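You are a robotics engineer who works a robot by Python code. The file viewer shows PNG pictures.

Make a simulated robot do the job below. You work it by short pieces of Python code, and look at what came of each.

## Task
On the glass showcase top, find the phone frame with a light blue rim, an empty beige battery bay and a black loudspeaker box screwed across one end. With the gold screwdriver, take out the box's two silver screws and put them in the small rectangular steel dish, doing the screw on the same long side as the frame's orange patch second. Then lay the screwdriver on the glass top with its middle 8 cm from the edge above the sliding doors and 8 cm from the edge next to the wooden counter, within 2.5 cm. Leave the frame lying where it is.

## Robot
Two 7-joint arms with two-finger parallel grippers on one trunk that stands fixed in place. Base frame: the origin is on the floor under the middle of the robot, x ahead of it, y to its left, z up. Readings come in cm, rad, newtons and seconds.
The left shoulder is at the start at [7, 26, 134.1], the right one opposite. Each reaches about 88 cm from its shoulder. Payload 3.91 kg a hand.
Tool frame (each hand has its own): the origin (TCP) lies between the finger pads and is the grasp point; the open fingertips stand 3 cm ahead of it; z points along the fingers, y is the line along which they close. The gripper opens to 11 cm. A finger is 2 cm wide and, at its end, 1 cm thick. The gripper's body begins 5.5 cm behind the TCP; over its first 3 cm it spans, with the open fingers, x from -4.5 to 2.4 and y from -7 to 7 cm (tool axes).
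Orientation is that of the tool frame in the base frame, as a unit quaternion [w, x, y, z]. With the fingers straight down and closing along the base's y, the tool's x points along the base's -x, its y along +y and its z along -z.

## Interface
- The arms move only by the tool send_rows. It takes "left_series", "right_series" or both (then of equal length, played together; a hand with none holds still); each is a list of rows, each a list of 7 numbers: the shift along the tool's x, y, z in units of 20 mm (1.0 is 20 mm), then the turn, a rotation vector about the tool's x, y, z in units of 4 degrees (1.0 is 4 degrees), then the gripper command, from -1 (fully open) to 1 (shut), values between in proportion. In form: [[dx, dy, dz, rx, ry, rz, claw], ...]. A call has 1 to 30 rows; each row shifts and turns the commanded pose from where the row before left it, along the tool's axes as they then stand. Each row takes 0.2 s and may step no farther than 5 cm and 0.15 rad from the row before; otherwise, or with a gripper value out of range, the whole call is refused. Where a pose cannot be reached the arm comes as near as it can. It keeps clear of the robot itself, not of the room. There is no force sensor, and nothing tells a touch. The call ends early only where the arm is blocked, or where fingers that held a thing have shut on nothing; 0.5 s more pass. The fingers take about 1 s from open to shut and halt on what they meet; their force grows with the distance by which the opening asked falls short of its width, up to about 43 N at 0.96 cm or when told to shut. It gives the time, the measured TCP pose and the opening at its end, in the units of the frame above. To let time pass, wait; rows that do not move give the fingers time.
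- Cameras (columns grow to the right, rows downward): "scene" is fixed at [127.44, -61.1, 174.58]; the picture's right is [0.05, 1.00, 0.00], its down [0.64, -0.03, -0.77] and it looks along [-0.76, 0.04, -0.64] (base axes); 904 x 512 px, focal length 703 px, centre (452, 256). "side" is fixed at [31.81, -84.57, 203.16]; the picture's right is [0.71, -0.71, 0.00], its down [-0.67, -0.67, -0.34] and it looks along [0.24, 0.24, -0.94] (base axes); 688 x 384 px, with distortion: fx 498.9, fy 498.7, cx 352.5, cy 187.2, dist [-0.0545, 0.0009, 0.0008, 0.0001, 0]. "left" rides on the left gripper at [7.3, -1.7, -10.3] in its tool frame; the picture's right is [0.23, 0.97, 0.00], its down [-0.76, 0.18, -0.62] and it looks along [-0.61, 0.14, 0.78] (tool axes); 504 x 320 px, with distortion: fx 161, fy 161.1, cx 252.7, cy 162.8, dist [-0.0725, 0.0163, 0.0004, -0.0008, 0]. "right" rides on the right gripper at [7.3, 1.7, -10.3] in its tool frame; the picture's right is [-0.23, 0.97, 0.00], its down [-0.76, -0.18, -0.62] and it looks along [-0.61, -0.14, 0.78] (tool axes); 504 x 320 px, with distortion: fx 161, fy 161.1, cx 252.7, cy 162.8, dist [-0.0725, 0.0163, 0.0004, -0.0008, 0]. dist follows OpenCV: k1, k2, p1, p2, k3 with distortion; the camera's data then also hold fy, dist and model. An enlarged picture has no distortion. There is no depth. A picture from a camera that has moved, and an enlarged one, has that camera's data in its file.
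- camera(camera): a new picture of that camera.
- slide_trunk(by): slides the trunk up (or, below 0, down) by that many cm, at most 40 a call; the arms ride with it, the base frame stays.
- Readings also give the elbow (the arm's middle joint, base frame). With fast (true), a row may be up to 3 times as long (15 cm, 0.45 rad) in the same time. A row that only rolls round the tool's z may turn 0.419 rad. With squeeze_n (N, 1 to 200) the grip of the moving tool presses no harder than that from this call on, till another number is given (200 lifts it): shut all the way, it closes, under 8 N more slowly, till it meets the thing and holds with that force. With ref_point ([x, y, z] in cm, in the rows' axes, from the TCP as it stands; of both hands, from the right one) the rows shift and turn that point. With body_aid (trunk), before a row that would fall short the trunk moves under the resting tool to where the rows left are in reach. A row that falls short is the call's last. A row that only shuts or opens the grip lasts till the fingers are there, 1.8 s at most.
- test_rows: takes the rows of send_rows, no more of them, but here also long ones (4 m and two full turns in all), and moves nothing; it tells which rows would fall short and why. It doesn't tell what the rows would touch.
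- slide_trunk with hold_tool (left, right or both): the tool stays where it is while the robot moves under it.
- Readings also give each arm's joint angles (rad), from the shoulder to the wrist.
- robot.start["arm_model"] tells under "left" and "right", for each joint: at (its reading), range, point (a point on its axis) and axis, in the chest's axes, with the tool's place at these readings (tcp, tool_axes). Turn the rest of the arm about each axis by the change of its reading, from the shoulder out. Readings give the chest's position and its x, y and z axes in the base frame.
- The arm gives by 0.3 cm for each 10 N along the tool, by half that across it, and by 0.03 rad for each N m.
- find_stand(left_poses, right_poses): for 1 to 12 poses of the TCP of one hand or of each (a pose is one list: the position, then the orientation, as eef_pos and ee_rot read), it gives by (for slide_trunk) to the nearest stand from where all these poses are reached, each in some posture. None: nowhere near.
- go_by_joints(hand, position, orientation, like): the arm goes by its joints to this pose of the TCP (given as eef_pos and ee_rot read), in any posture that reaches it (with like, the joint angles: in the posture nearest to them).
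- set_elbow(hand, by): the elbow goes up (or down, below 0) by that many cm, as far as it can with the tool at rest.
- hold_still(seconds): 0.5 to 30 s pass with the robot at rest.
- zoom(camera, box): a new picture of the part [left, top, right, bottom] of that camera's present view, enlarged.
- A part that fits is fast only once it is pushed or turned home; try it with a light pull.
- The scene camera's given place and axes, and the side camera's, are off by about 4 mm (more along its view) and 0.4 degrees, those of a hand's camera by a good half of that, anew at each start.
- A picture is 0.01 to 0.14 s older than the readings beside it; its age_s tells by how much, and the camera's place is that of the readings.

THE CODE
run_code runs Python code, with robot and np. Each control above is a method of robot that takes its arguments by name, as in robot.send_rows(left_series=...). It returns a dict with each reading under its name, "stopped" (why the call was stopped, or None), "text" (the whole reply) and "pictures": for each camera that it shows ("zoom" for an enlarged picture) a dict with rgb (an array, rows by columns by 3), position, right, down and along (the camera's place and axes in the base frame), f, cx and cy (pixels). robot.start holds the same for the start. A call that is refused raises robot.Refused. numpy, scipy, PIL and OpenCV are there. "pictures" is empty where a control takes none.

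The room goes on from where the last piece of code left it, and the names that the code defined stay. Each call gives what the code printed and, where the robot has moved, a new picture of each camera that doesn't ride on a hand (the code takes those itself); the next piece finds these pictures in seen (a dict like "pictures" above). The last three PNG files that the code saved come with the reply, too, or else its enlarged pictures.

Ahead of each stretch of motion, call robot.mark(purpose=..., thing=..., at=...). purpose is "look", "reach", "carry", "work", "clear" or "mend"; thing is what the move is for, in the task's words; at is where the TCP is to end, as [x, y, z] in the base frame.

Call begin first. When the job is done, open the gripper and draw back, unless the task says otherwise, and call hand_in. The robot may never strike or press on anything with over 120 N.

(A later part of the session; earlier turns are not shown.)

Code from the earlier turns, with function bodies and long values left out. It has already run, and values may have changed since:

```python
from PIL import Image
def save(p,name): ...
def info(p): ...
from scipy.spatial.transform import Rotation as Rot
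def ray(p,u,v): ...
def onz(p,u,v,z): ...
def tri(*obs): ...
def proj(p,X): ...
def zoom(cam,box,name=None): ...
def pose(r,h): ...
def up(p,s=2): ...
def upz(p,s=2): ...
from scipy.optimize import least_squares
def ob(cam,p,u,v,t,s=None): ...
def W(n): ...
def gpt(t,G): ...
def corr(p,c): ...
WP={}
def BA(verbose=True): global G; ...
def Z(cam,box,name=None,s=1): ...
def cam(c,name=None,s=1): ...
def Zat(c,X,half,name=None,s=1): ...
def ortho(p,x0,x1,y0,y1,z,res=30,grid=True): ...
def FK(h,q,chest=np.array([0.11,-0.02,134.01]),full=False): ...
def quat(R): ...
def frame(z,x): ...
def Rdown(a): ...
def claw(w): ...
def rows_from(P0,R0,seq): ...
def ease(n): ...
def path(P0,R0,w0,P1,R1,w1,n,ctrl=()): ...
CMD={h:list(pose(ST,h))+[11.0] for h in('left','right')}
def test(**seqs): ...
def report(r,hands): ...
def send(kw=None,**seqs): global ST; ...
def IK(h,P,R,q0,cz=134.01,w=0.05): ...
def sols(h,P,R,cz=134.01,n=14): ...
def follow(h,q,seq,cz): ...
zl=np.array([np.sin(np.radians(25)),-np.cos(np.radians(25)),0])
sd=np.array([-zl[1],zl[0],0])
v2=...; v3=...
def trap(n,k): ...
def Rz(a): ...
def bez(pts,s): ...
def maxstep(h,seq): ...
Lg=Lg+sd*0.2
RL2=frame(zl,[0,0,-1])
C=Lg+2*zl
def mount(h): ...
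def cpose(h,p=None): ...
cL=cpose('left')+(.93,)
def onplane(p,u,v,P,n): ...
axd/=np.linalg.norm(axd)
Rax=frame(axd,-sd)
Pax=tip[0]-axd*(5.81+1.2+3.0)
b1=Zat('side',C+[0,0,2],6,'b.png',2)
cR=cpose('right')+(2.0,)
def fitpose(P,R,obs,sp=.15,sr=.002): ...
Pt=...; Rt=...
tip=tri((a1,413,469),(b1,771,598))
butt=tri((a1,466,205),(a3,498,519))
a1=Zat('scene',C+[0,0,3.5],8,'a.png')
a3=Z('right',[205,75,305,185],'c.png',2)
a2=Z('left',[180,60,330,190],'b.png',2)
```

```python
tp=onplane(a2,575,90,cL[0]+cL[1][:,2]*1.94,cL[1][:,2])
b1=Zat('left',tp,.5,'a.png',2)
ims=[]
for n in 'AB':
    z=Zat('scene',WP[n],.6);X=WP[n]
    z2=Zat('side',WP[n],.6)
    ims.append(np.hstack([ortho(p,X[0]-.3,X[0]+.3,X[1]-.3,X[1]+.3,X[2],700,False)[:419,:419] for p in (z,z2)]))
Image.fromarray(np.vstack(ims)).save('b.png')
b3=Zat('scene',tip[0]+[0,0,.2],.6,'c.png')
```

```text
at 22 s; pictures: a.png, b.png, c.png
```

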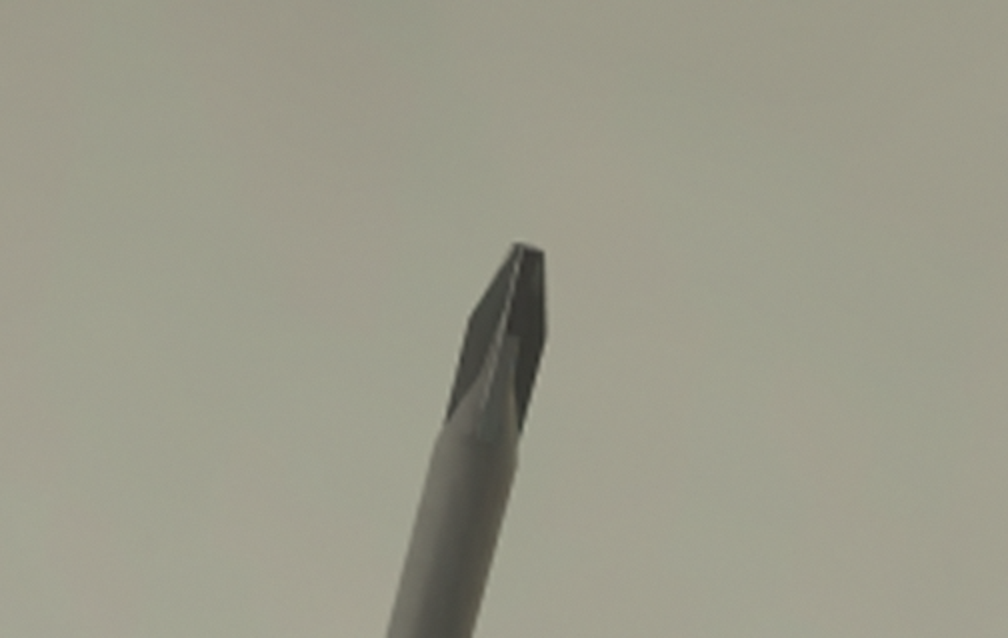

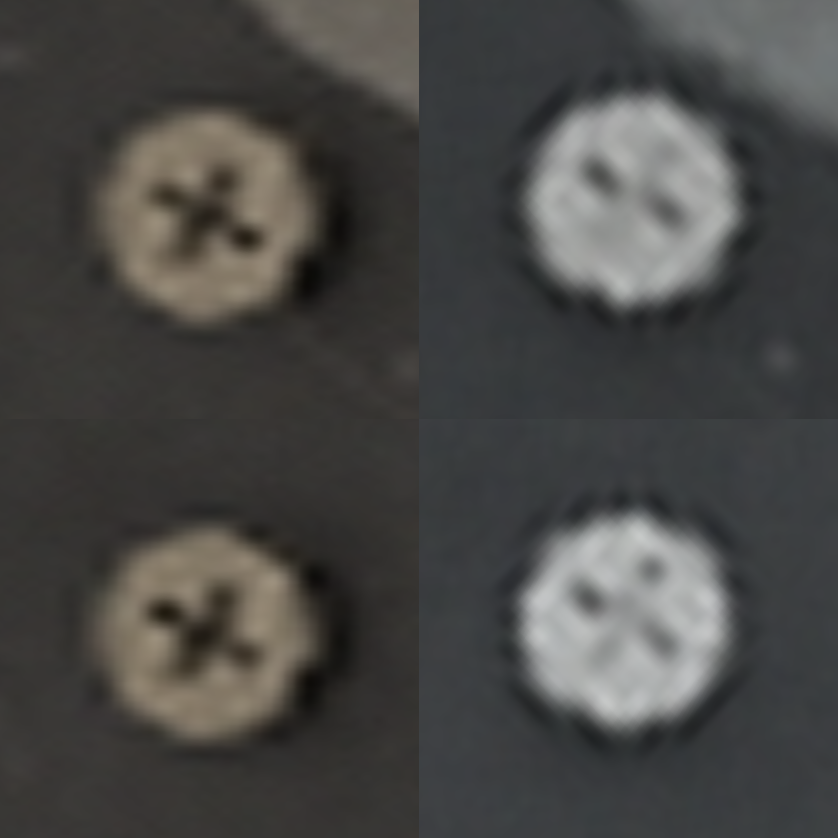

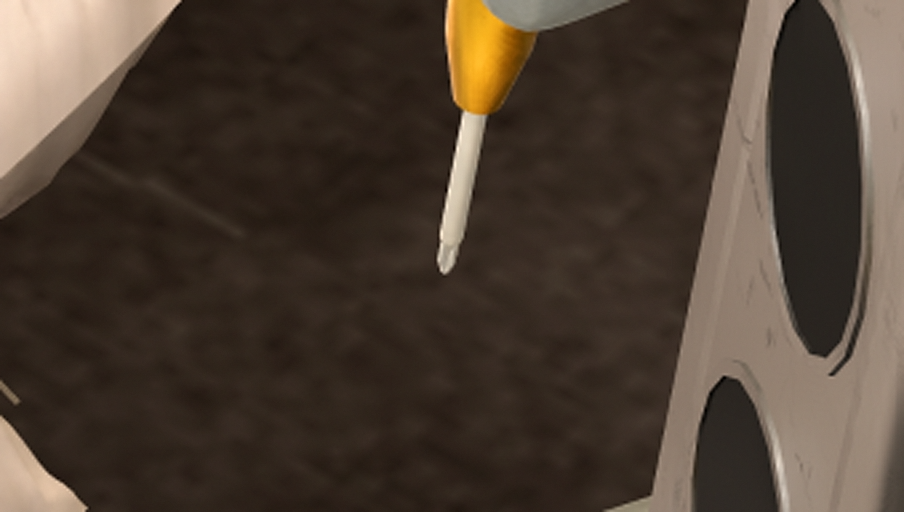

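```python
TIP=np.array([0,0,10.1])
Lback=Lg-7*zl
robot.mark(purpose='clear',thing='gold screwdriver',at=Lback.tolist())
r=send(left=[(Lg,RL2,3.0)]+path(Lg,RL2,3.0,Lback,RL2,3.0,5))
RA=Rdown(150);PA=WP['A']+[0,0,10.1+0.6]
robot.mark(purpose='carry',thing='gold screwdriver',at=PA.tolist())
seq=path(*CMD['right'],PA,RA,0,13,ctrl=[PA+[0,0,5]])
t=test(right=seq);print(t)
if 'every row' in t and r['right_grip_width']>.7:
    r=send(right=seq);print(r['text'])
def look(X,h=1.2):
    global v1,v2,v3
    v1=Zat('scene',X,h,'a.png');v2=Zat('right',X,h,'b.png',2);v3=Zat('left',X,h,'c.png',2)
look(WP['A']+[0,0,.4])
```

```text
left P [ 47.03 -28.4  107.29] err [-0.067  0.091 -0.11 ] rot err [-0.005 -0.002  0.002] w 2.98 q [0.778, -0.133, -1.251, 1.634, 0.023, -0.485, 0.681]
t 23.8 stopped None chest [-0.04, 0.02, 124.1]
every row is in reach
right P [ 42.8  -58.28 106.28] err [-0.03   0.045  0.022] rot err [0.002 0.001 0.004] w 0.94 q [-0.532, 2.087, 0.267, 1.702, -1.189, 0.394, 2.506]
t 26.8 stopped None chest [-0.07, -0.13, 124.05]
time: 26.8
left_eef_pos: [46.98, -28.62, 107.38]
left_ee_rot: [0.598, 0.379, 0.595, -0.38]
left_grip_width: 2.98
left_joint angles: [0.78, -0.133, -1.251, 1.632, 0.021, -0.485, 0.682]
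left_elbow: [33.73, 18.25, 98.23]
right_eef_pos: [42.8, -58.28, 106.28]
right_ee_rot: [-0.001, 0.257, 0.966, 0.001]
right_grip_width: 0.94
right_joint angles: [-0.532, 2.087, 0.267, 1.702, -1.189, 0.394, 2.506]
right_elbow: [19.5, -58.56, 139.14]
right joints allow a turn about the tool's z of: [0.524, -5.76]
trunk travel left (down, up): [-75.1, 18.9]
chest position: [-0.07, -0.13, 124.05]
chest axes: [[1.0, 0.0, 0.0], [0.0, 1.0, 0.0003], [0.0, -0.0003, 1.0]]
Traceback (most recent call last):
  File "code28", line 14, in look
    v1=Zat('scene',X,h,'a.png');v2=Zat('right',X,h,'b.png',2);v3=Zat('left',X,h,'c.png',2)
                                                                 ~~~^^^^^^^^^^^^^^^^^^^^^^
  File "code10", line 14, in Zat
    return Z(c,[max(0,u-w),max(0,v-h),min(Wd,u+w),min(H,v+h)],name,s)
  File "code10", line 3, in Z
    z=zoom(cam,box)
  File "code2", line 27, in zoom
    z=robot.zoom(camera=cam,box=[float(b) for b in box])['pictures']['zoom']
      ~~~~~~~~~~^^^^^^^^^^^^^^^^^^^^^^^^^^^^^^^^^^^^^^^^
Refused: -9.400312362463506 is not a number from 0 to 320
at 27 s; pictures: scene, side, a.png, b.png
```

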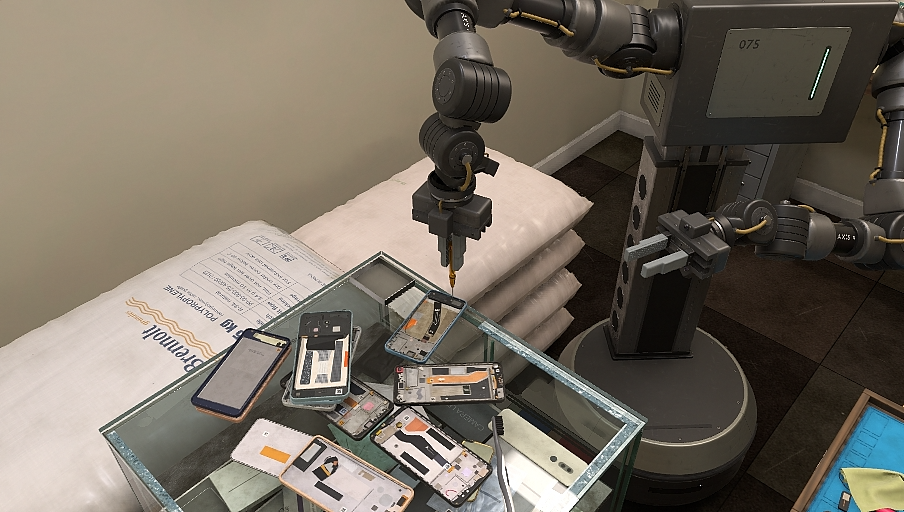

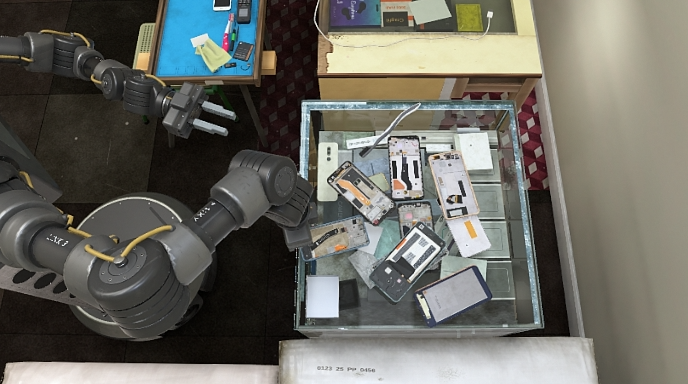

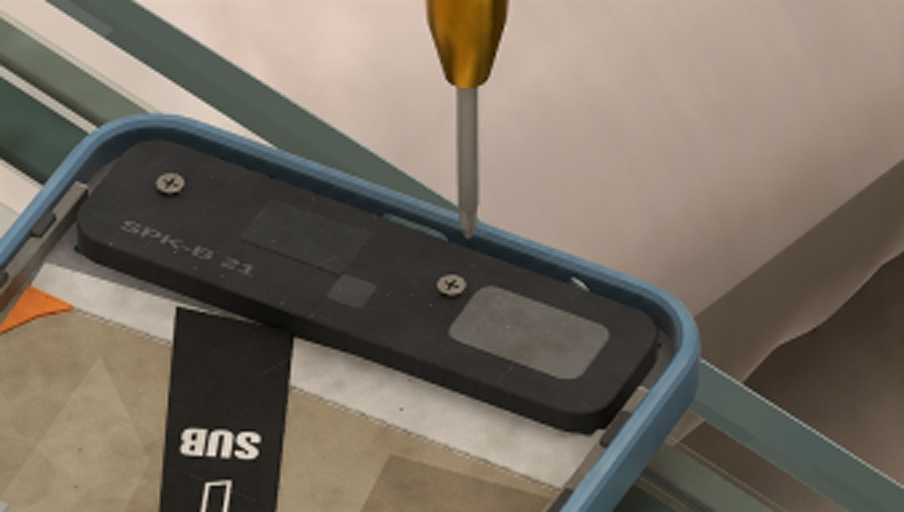

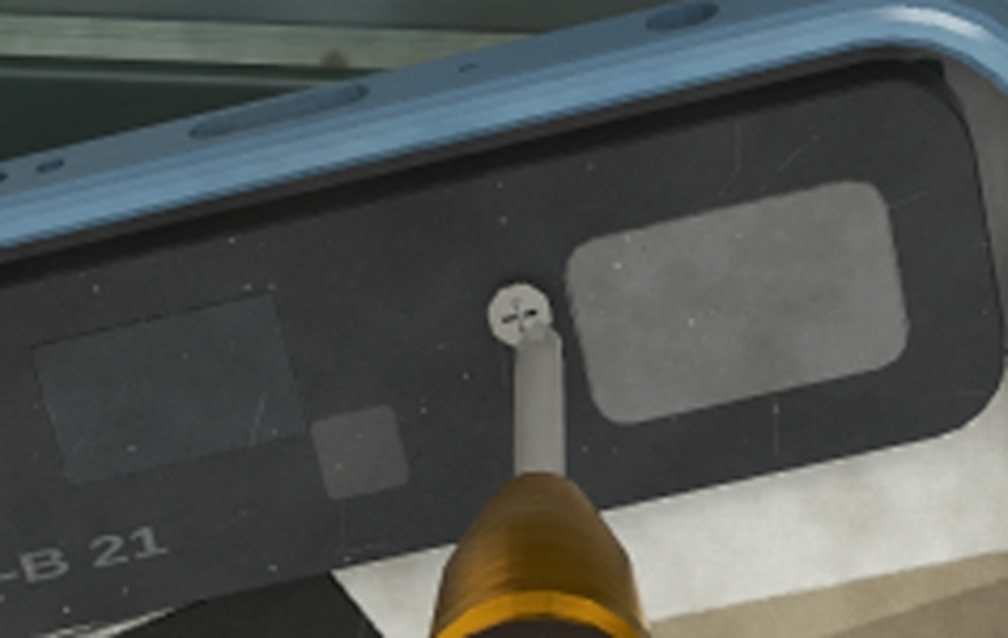

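```python
def look(X,h=1.2):
    global v1,v2
    v1=Zat('scene',X,h,'a.png');v2=Z('right',RBOX,'b.png',2)
p=cam('right');u,v=proj(p,onz(v2,540,324,96.1));print(u,v);RBOX=[u-16,v-10,u+16,v+10]
def rel(t1,t2,s1,s2):
    T,e1=tri((v1,*t1),(v2,*t2));S,e2=tri((v1,*s1),(v2,*s2));c=cpose('right',v2)
    print('tip-screw',T-S,'miss',round(e1[0],3),round(e2[0],3),'screw',S,'tip in tool',c[1].T@(T-c[0]));return T-S
d=rel((469.5,237),(540,324),(452,285),(519.5,316))
c=cpose('right',v2)
print('tip in tool, hand cam',c[1].T@(onplane(v2,540,324,c[0]+10.1*c[1][:,2],c[1][:,2])-c[0]))
print(proj(v1,WP['A']),proj(v2,WP['A']))
a1=Zat('scene',WP['A']+[0,0,10],11,'a.png');a3=Z('right',[205,75,305,185],'c.png',2);b1=Zat('side',WP['A']+[0,0,8],8,'b.png',2)
```

```text
253.70006188198508 109.43827526251603
tip-screw [-0.071  0.186  0.599] miss 0.005 0.001 screw [ 42.942 -58.325  95.659] tip in tool [0.049 0.089 9.921]
tip in tool, hand cam [-0.013  0.081 10.1  ]
[451.764 284.663] [502.851 290.771]
at 27 s; pictures: a.png, c.png, b.png
```

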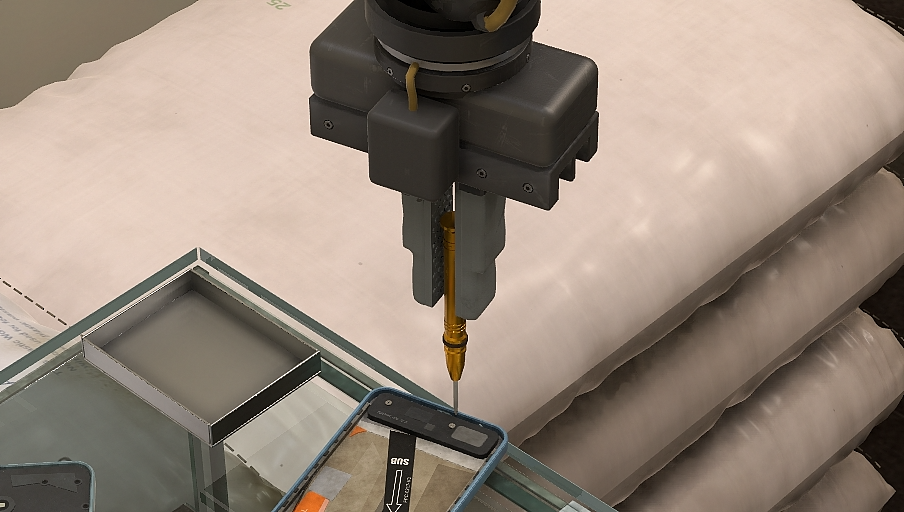

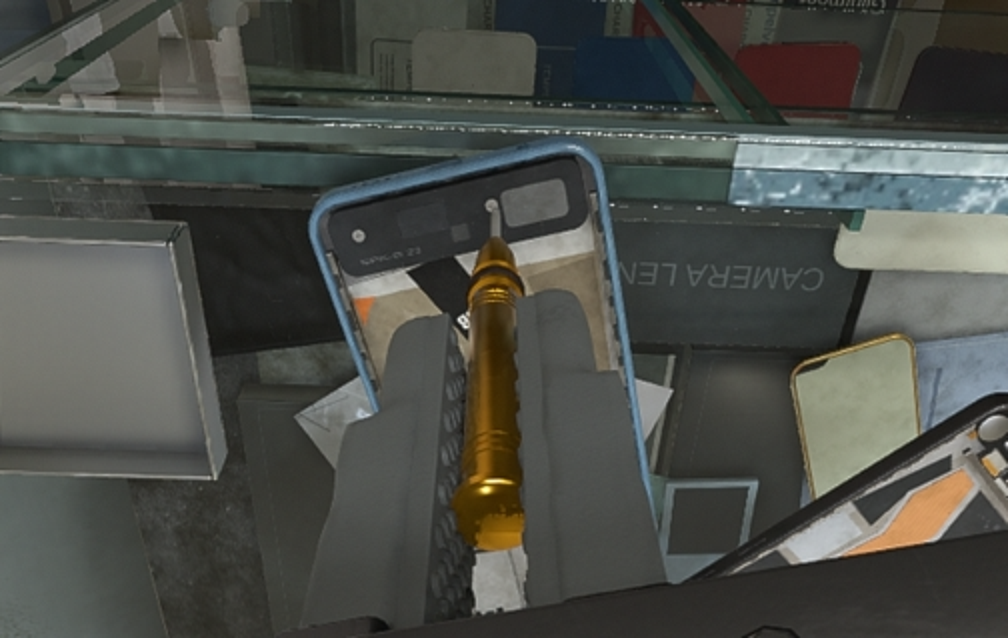

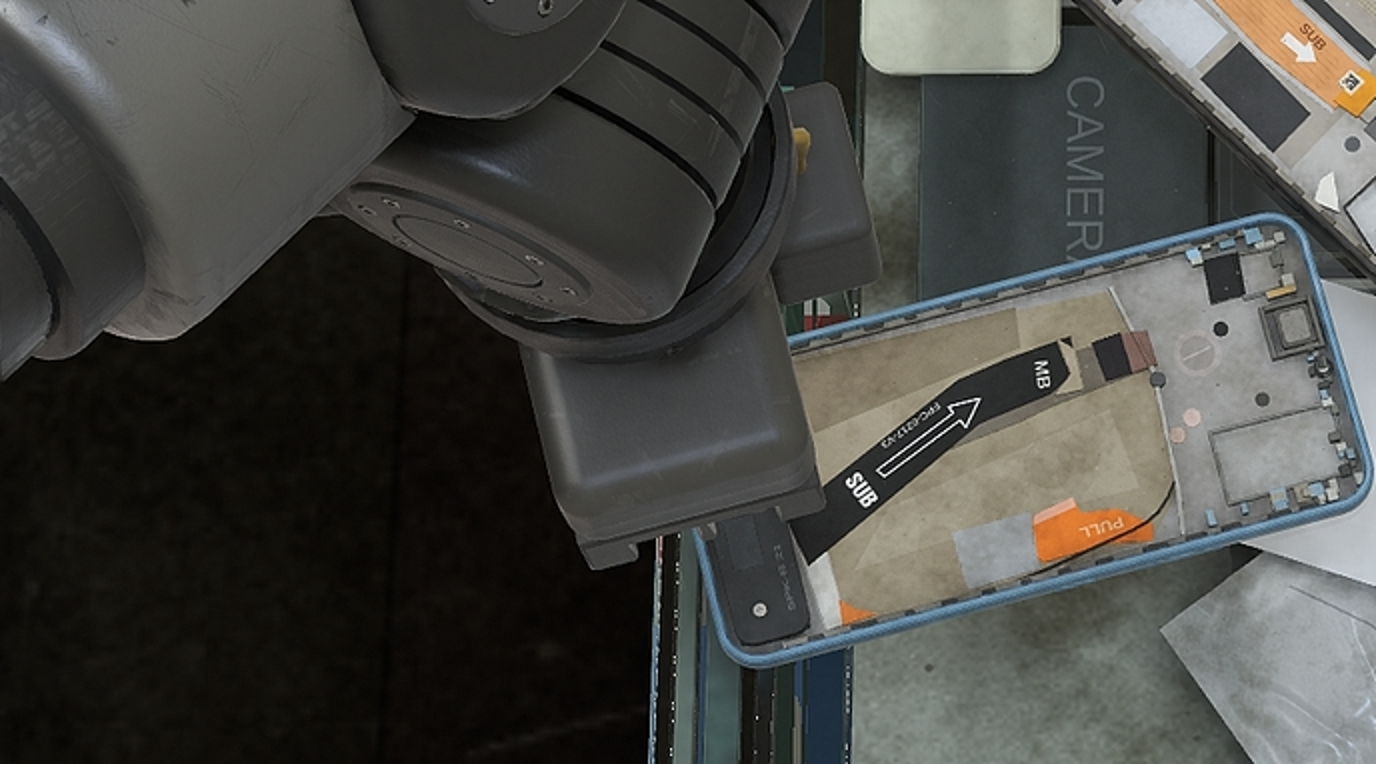

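```python
d=rel((469.5,236),(540,329),(452,285),(519.5,316))
o,dd=ray(v2,540,329);TIPRAY=np.array([dd@v2['right'],dd@v2['down']])/(dd@v2['along'])
def tippx(p):return (p['cx']+p['f']*TIPRAY[0],p['cy']+p['f']*TIPRAY[1])
P1=CMD['right'][0]-d+[0,0,.15]
robot.mark(purpose='reach',thing='first silver screw of the loudspeaker box',at=P1.tolist())
r=send(right=path(*CMD['right'],P1,RA,0,3))
look(WP['A']+[0,0,.4]);print(tippx(v2))
```

```text
tip-screw [-0.06   0.181  0.625] miss 0.001 0.001 screw [ 42.942 -58.325  95.659] tip in tool [0.038 0.09  9.895]
right P [ 43.05 -58.55 105.8 ] err [ 0.16  -0.044  0.017] rot err [0.002 0.001 0.004] w 0.94 q [-0.546, 2.086, 0.267, 1.693, -1.178, 0.391, 2.501]
t 27.9 stopped None chest [-0.07, -0.13, 124.05]
(np.float64(504.1999999999998), np.float64(327.60000000000036))
at 28 s; pictures: scene, side, a.png, b.png
```

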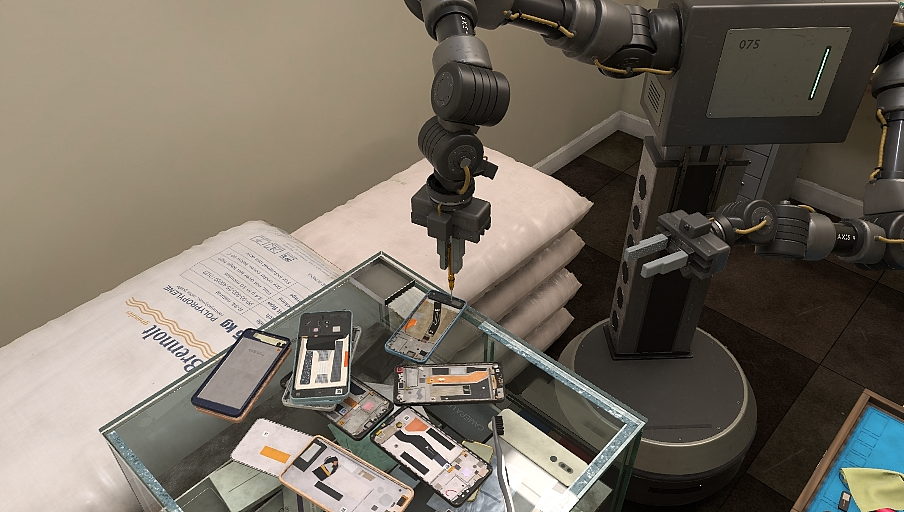

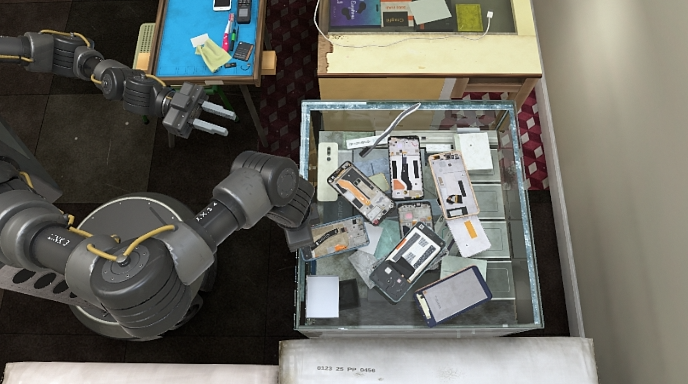

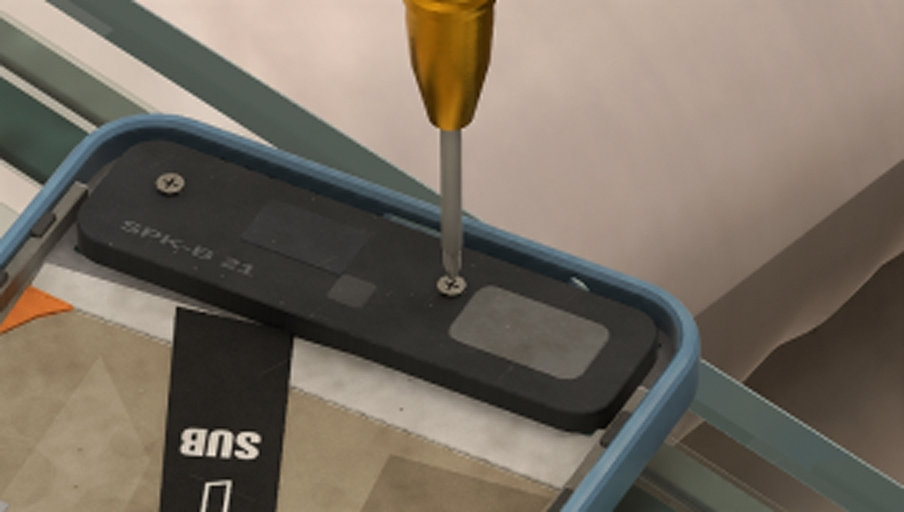

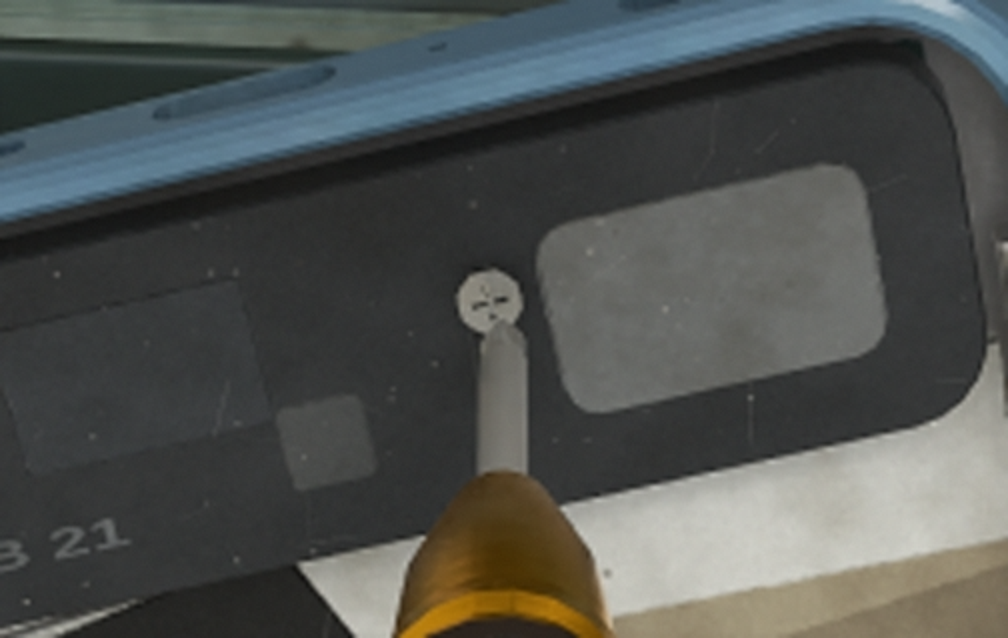

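```python
d=rel((453,279),(503,326),(452,285),(489.5,301.5))
def crop(p,u,v,hw,hh,s):
    return np.array(Image.fromarray(p['rgb']).crop((int(u-hw),int(v-hh),int(u+hw),int(v+hh))).resize((int(2*hw*s),int(2*hh*s)),Image.BICUBIC))
Image.fromarray(np.hstack([crop(v1,452,275,40,40,6),crop(v2,500,320,80,80,3)])).save('a.png')
```

```text
tip-screw [0.08  0.008 0.16 ] miss 0.005 0.004 screw [ 42.892 -58.32   95.611] tip in tool [0.04  0.082 9.908]
at 28 s; pictures: a.png
```

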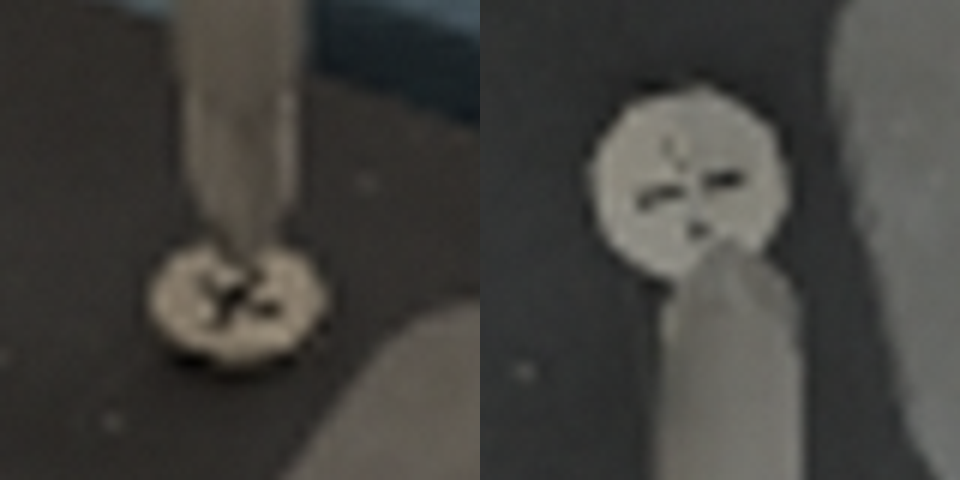

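```python
P0=CMD['right'][0];Pc=P0-[.065,.008,.16]   # tip level with the head's top
robot.mark(purpose='work',thing='first silver screw of the loudspeaker box',at=(Pc-[0,0,.18]).tolist())
r=send(right=[(Pc+[0,0,.1],RA,0),(Pc+[0,0,.02],RA,0),(Pc-[0,0,.08],RA,0),(Pc-[0,0,.18],RA,0)])
def look(X,h=1.2):
    global v1,v2
    v1=Zat('scene',X+[0,0,.4],h);v2=Z('right',RBOX,None,2)
    u,v=proj(v1,X)
    top=np.hstack([crop(v1,452,265,50,50,5),crop(v2,504,320,125,125,2)])
    Image.fromarray(top).save('c.png');save(v1,'a.png');save(v2,'b.png')
look(WP['A'])
```

```text
right P [ 42.85 -58.44 105.68] err [0.025 0.074 0.237] rot err [0.    0.    0.004] w 0.94 q [-0.55, 2.084, 0.267, 1.696, -1.176, 0.386, 2.505]
t 28.8 stopped None chest [-0.08, -0.11, 124.06]
at 29 s; pictures: scene, side, c.png, a.png, b.png
```

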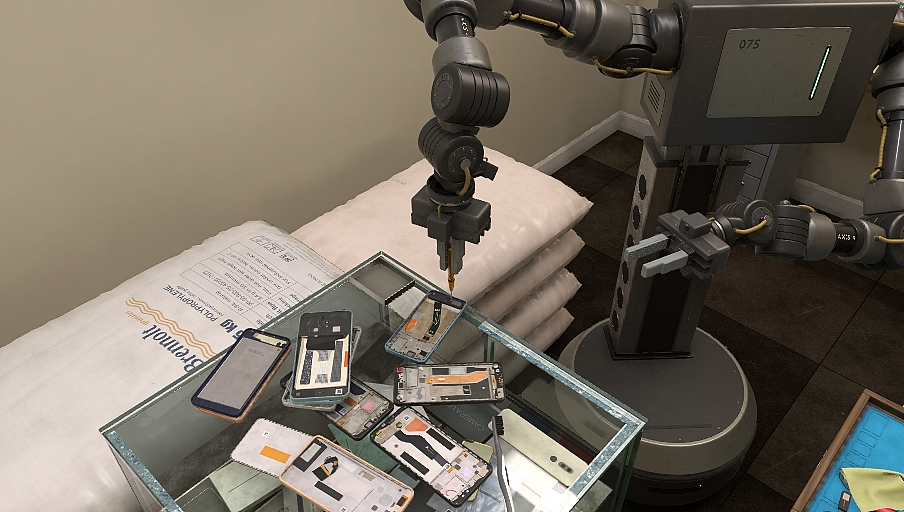

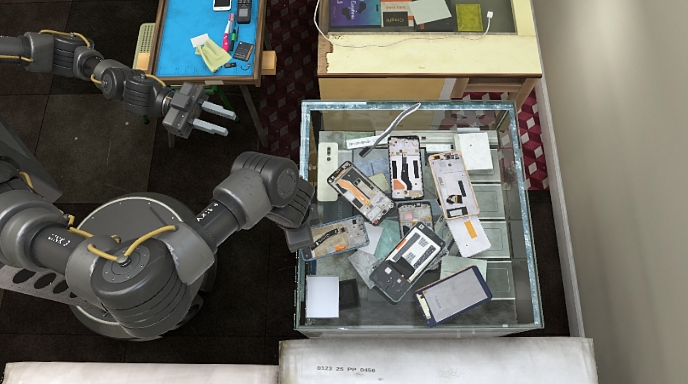

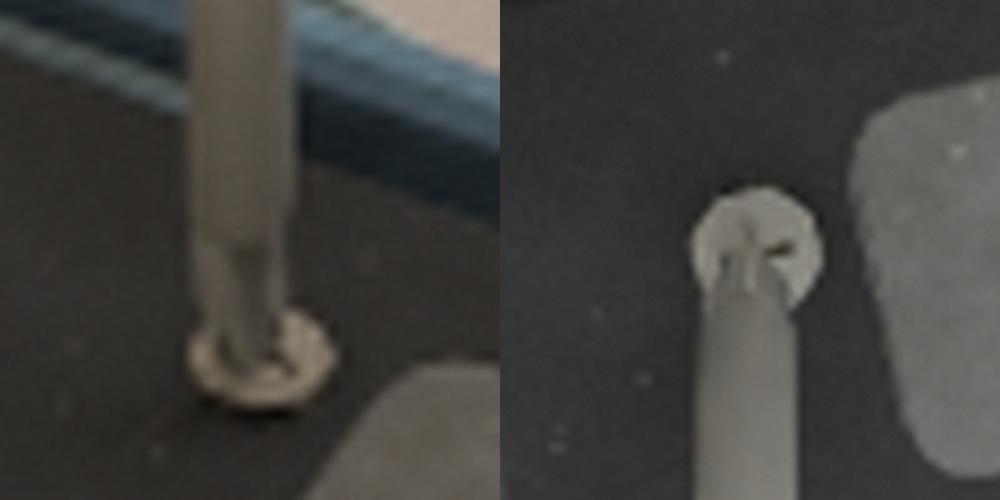

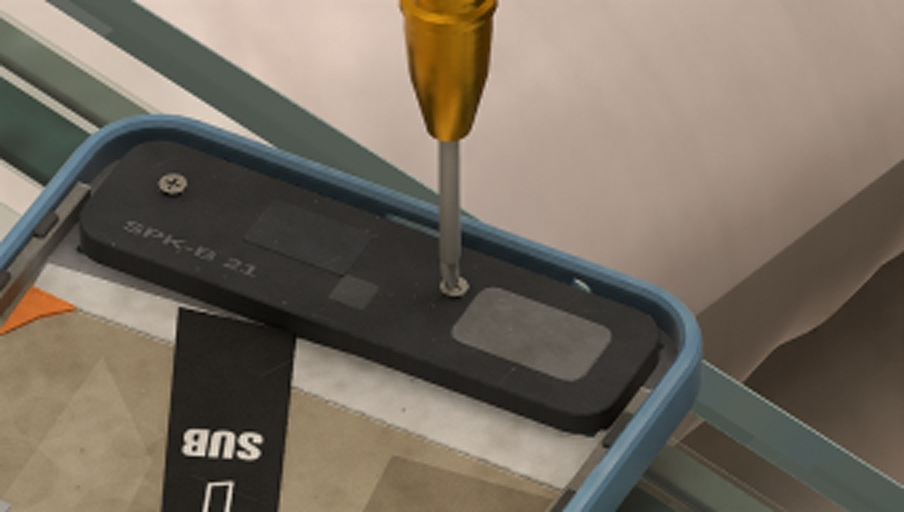

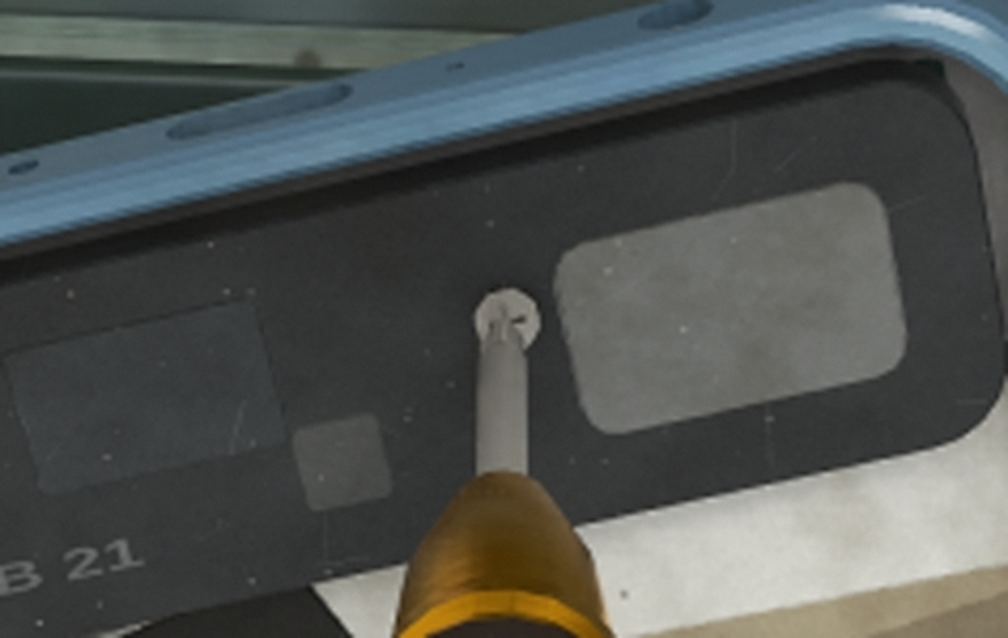

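```python
OFF=np.array([.02,.06,0]);ANG=150
def turn(deg,n,dz=0,k=2,dxy=(0,0)):
    P0,R0,_=CMD['right'];T=P0+R0@OFF
    return [(T+np.array([*dxy,dz])*s-Rz(np.radians(deg*s))@R0@OFF,Rz(np.radians(deg*s))@R0,0) for s in trap(n,k)]
seq=turn(120,17);print(maxstep('right',seq))
r=send(right=seq);ANG+=120;print([l for l in r['text'].split('\n') if 'allow' in l])
look(WP['A'])
```

```text
(np.float64(0.008824044424185546), np.float64(0.13962634015954636))
right P [ 42.85 -58.39 105.68] err [-0.048  0.042  0.237] rot err [0.    0.    0.011] w 0.94 q [-0.494, 2.231, 0.002, 1.735, -0.895, 0.471, 0.497]
t 32.7 stopped None chest [-0.09, -0.08, 124.05]
["right joints allow a turn about the tool's z of: [2.618, -3.665]"]
at 33 s; pictures: scene, side, c.png, a.png, b.png
```

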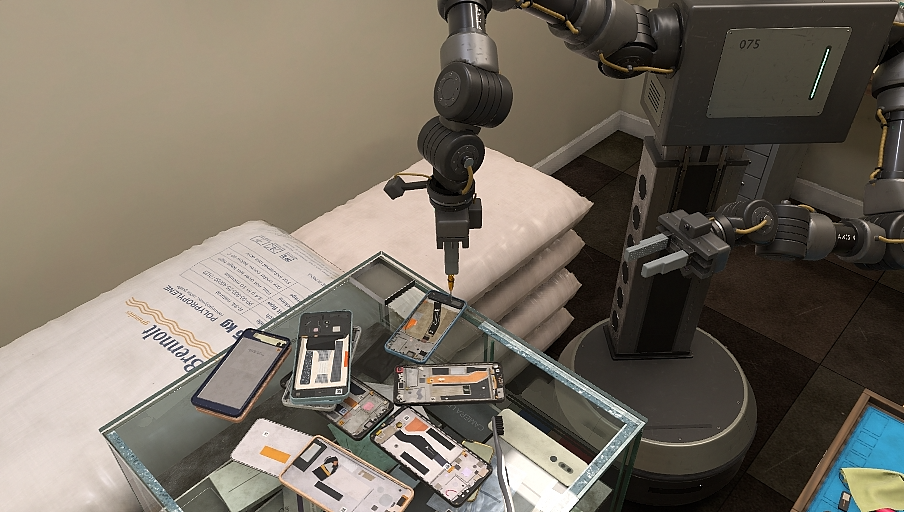

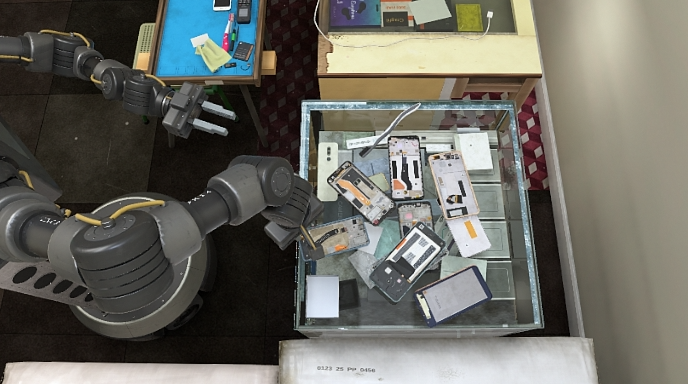

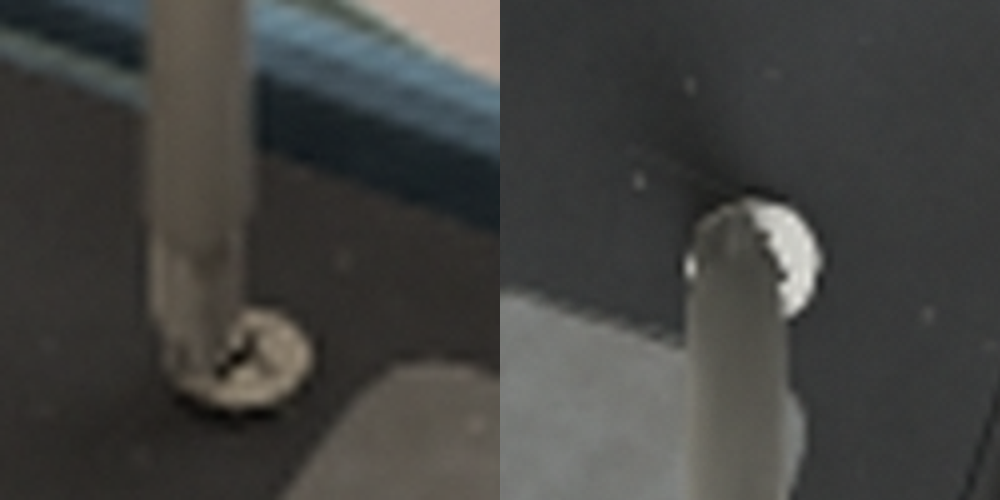

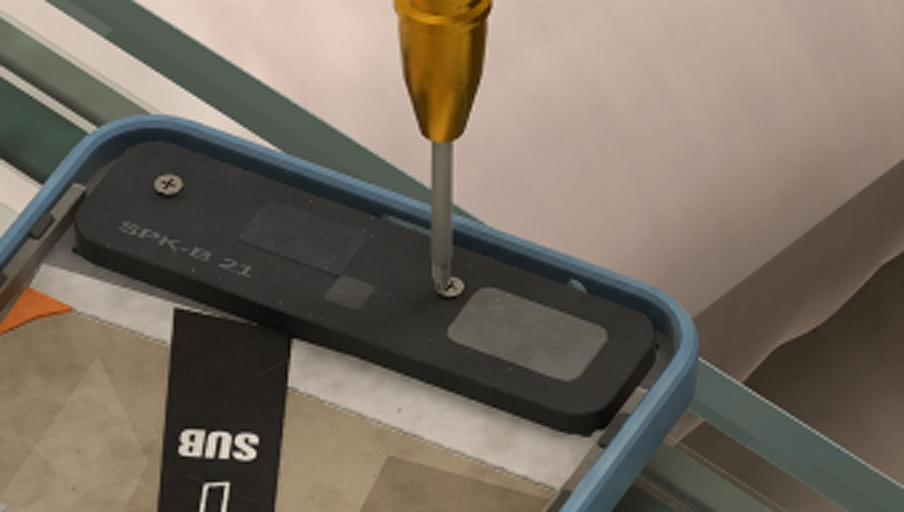

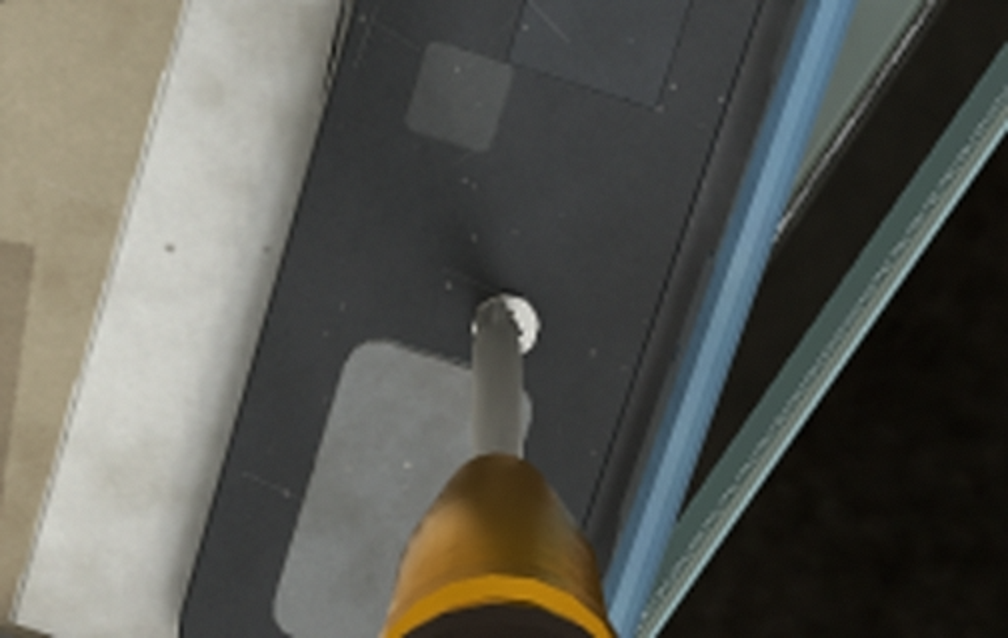

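```python
def orth(X,ps,h=.35,name='a.png'):
    ims=[ortho(p,X[0]-h,X[0]+h,X[1]-h,X[1]+h,X[2],210/h,False)[:419,:419] for p in ps]
    Image.fromarray(np.hstack(ims)).save(name)
v3=Zat('side',WP['A'],1.2,'b.png',2)
orth(WP['A'],[v1,v3,v2])
a3n=Z('right',[205,75,305,185],None,2)
Image.fromarray(np.hstack([a3['rgb'][150:600,380:620],a3n['rgb'][150:600,380:620]])).resize((960,900),Image.BICUBIC).save('c.png')
```

```text
at 33 s; pictures: b.png, a.png, c.png
```

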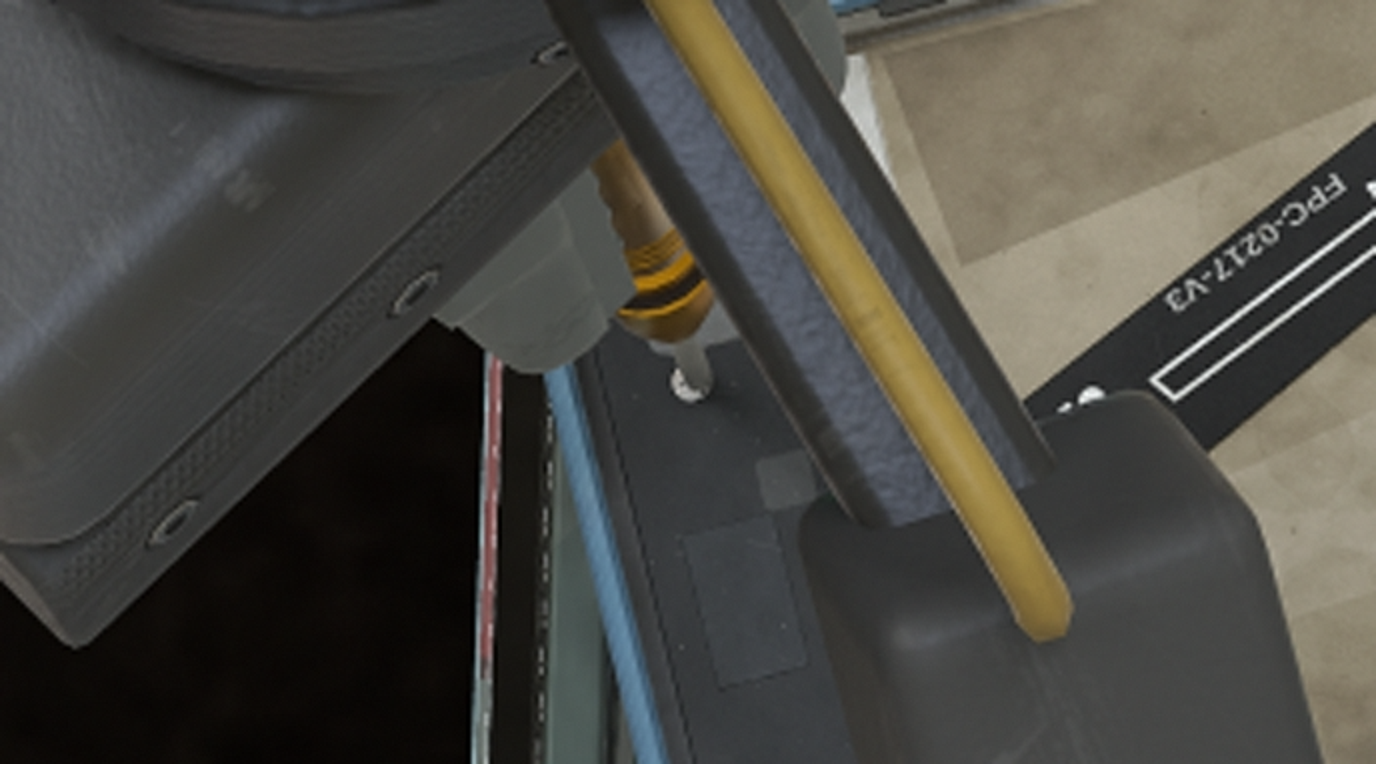

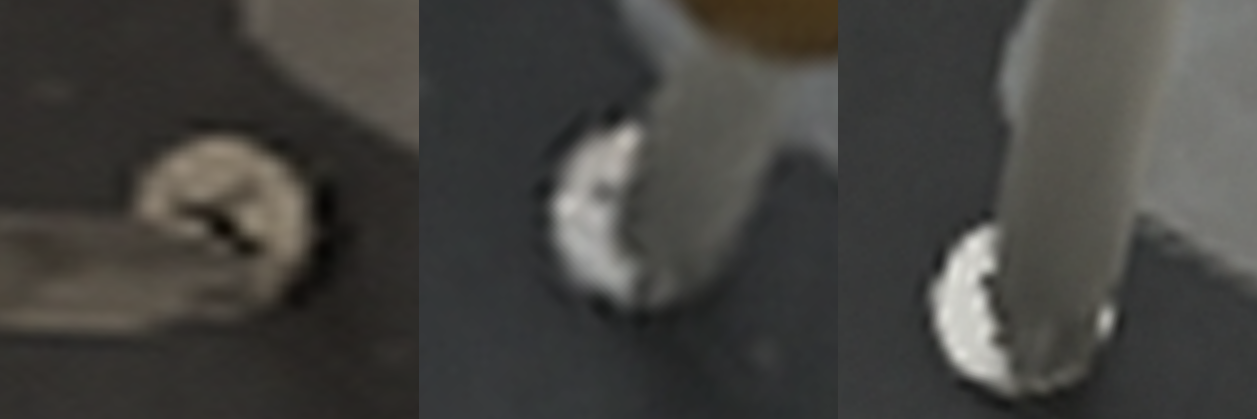

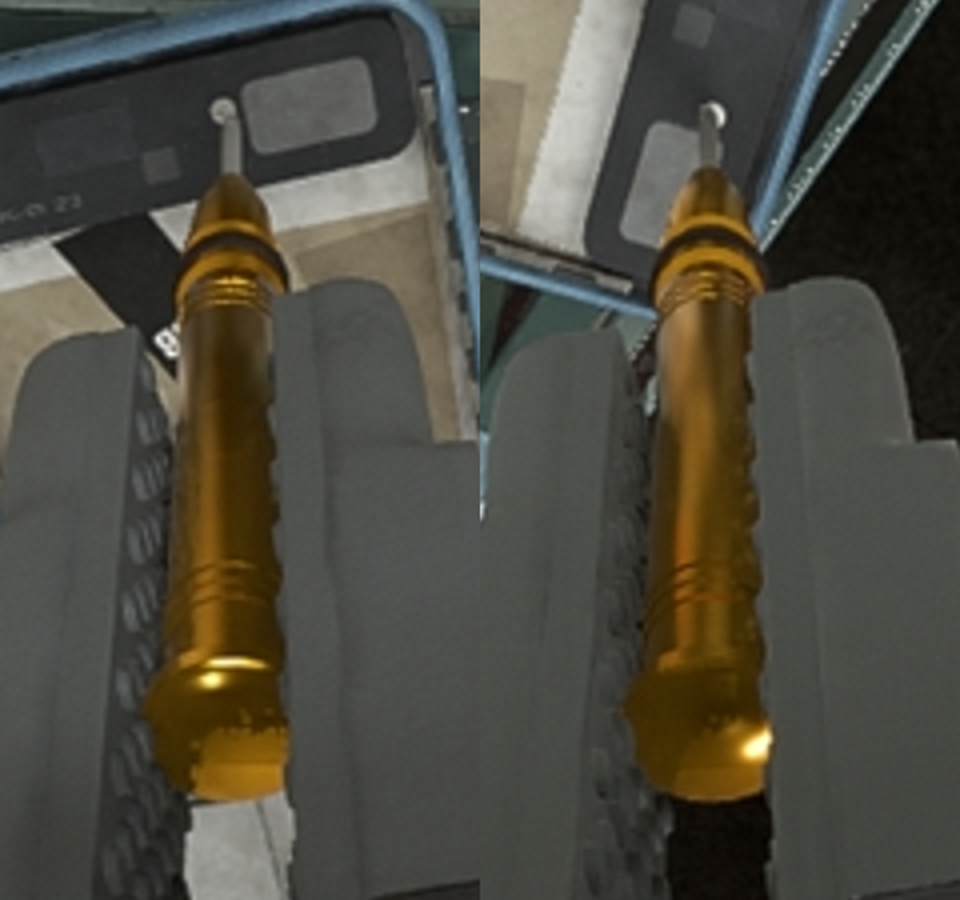

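```python
def enh(a,lo=2,hi=99.5):
    a=a.astype(float);l,h=np.percentile(a,[lo,hi]);return np.clip((a-l)/(h-l)*255,0,255).astype('u1')
w1=Zat('scene',WP['A']+[0,0,.2],.3);u,v=proj(w1,WP['A']+[0,-.08,.2])
w2=Z('right',[RBOX[0]+11,RBOX[1]+7,RBOX[2]-11,RBOX[3]-7]);print(info(w1)['f'],info(w2)['f'])
Image.fromarray(np.hstack([enh(crop(w1,u,v,30,40,10)),enh(crop(b3,448,250,30,40,10))])).save('a.png')
Image.fromarray(enh(up(w2))).save('b.png')
w3=Zat('scene',WP['A']+[0,0,7],8,'c.png')
```

```text
11253.7 2306.1
at 33 s; pictures: a.png, b.png, c.png
```

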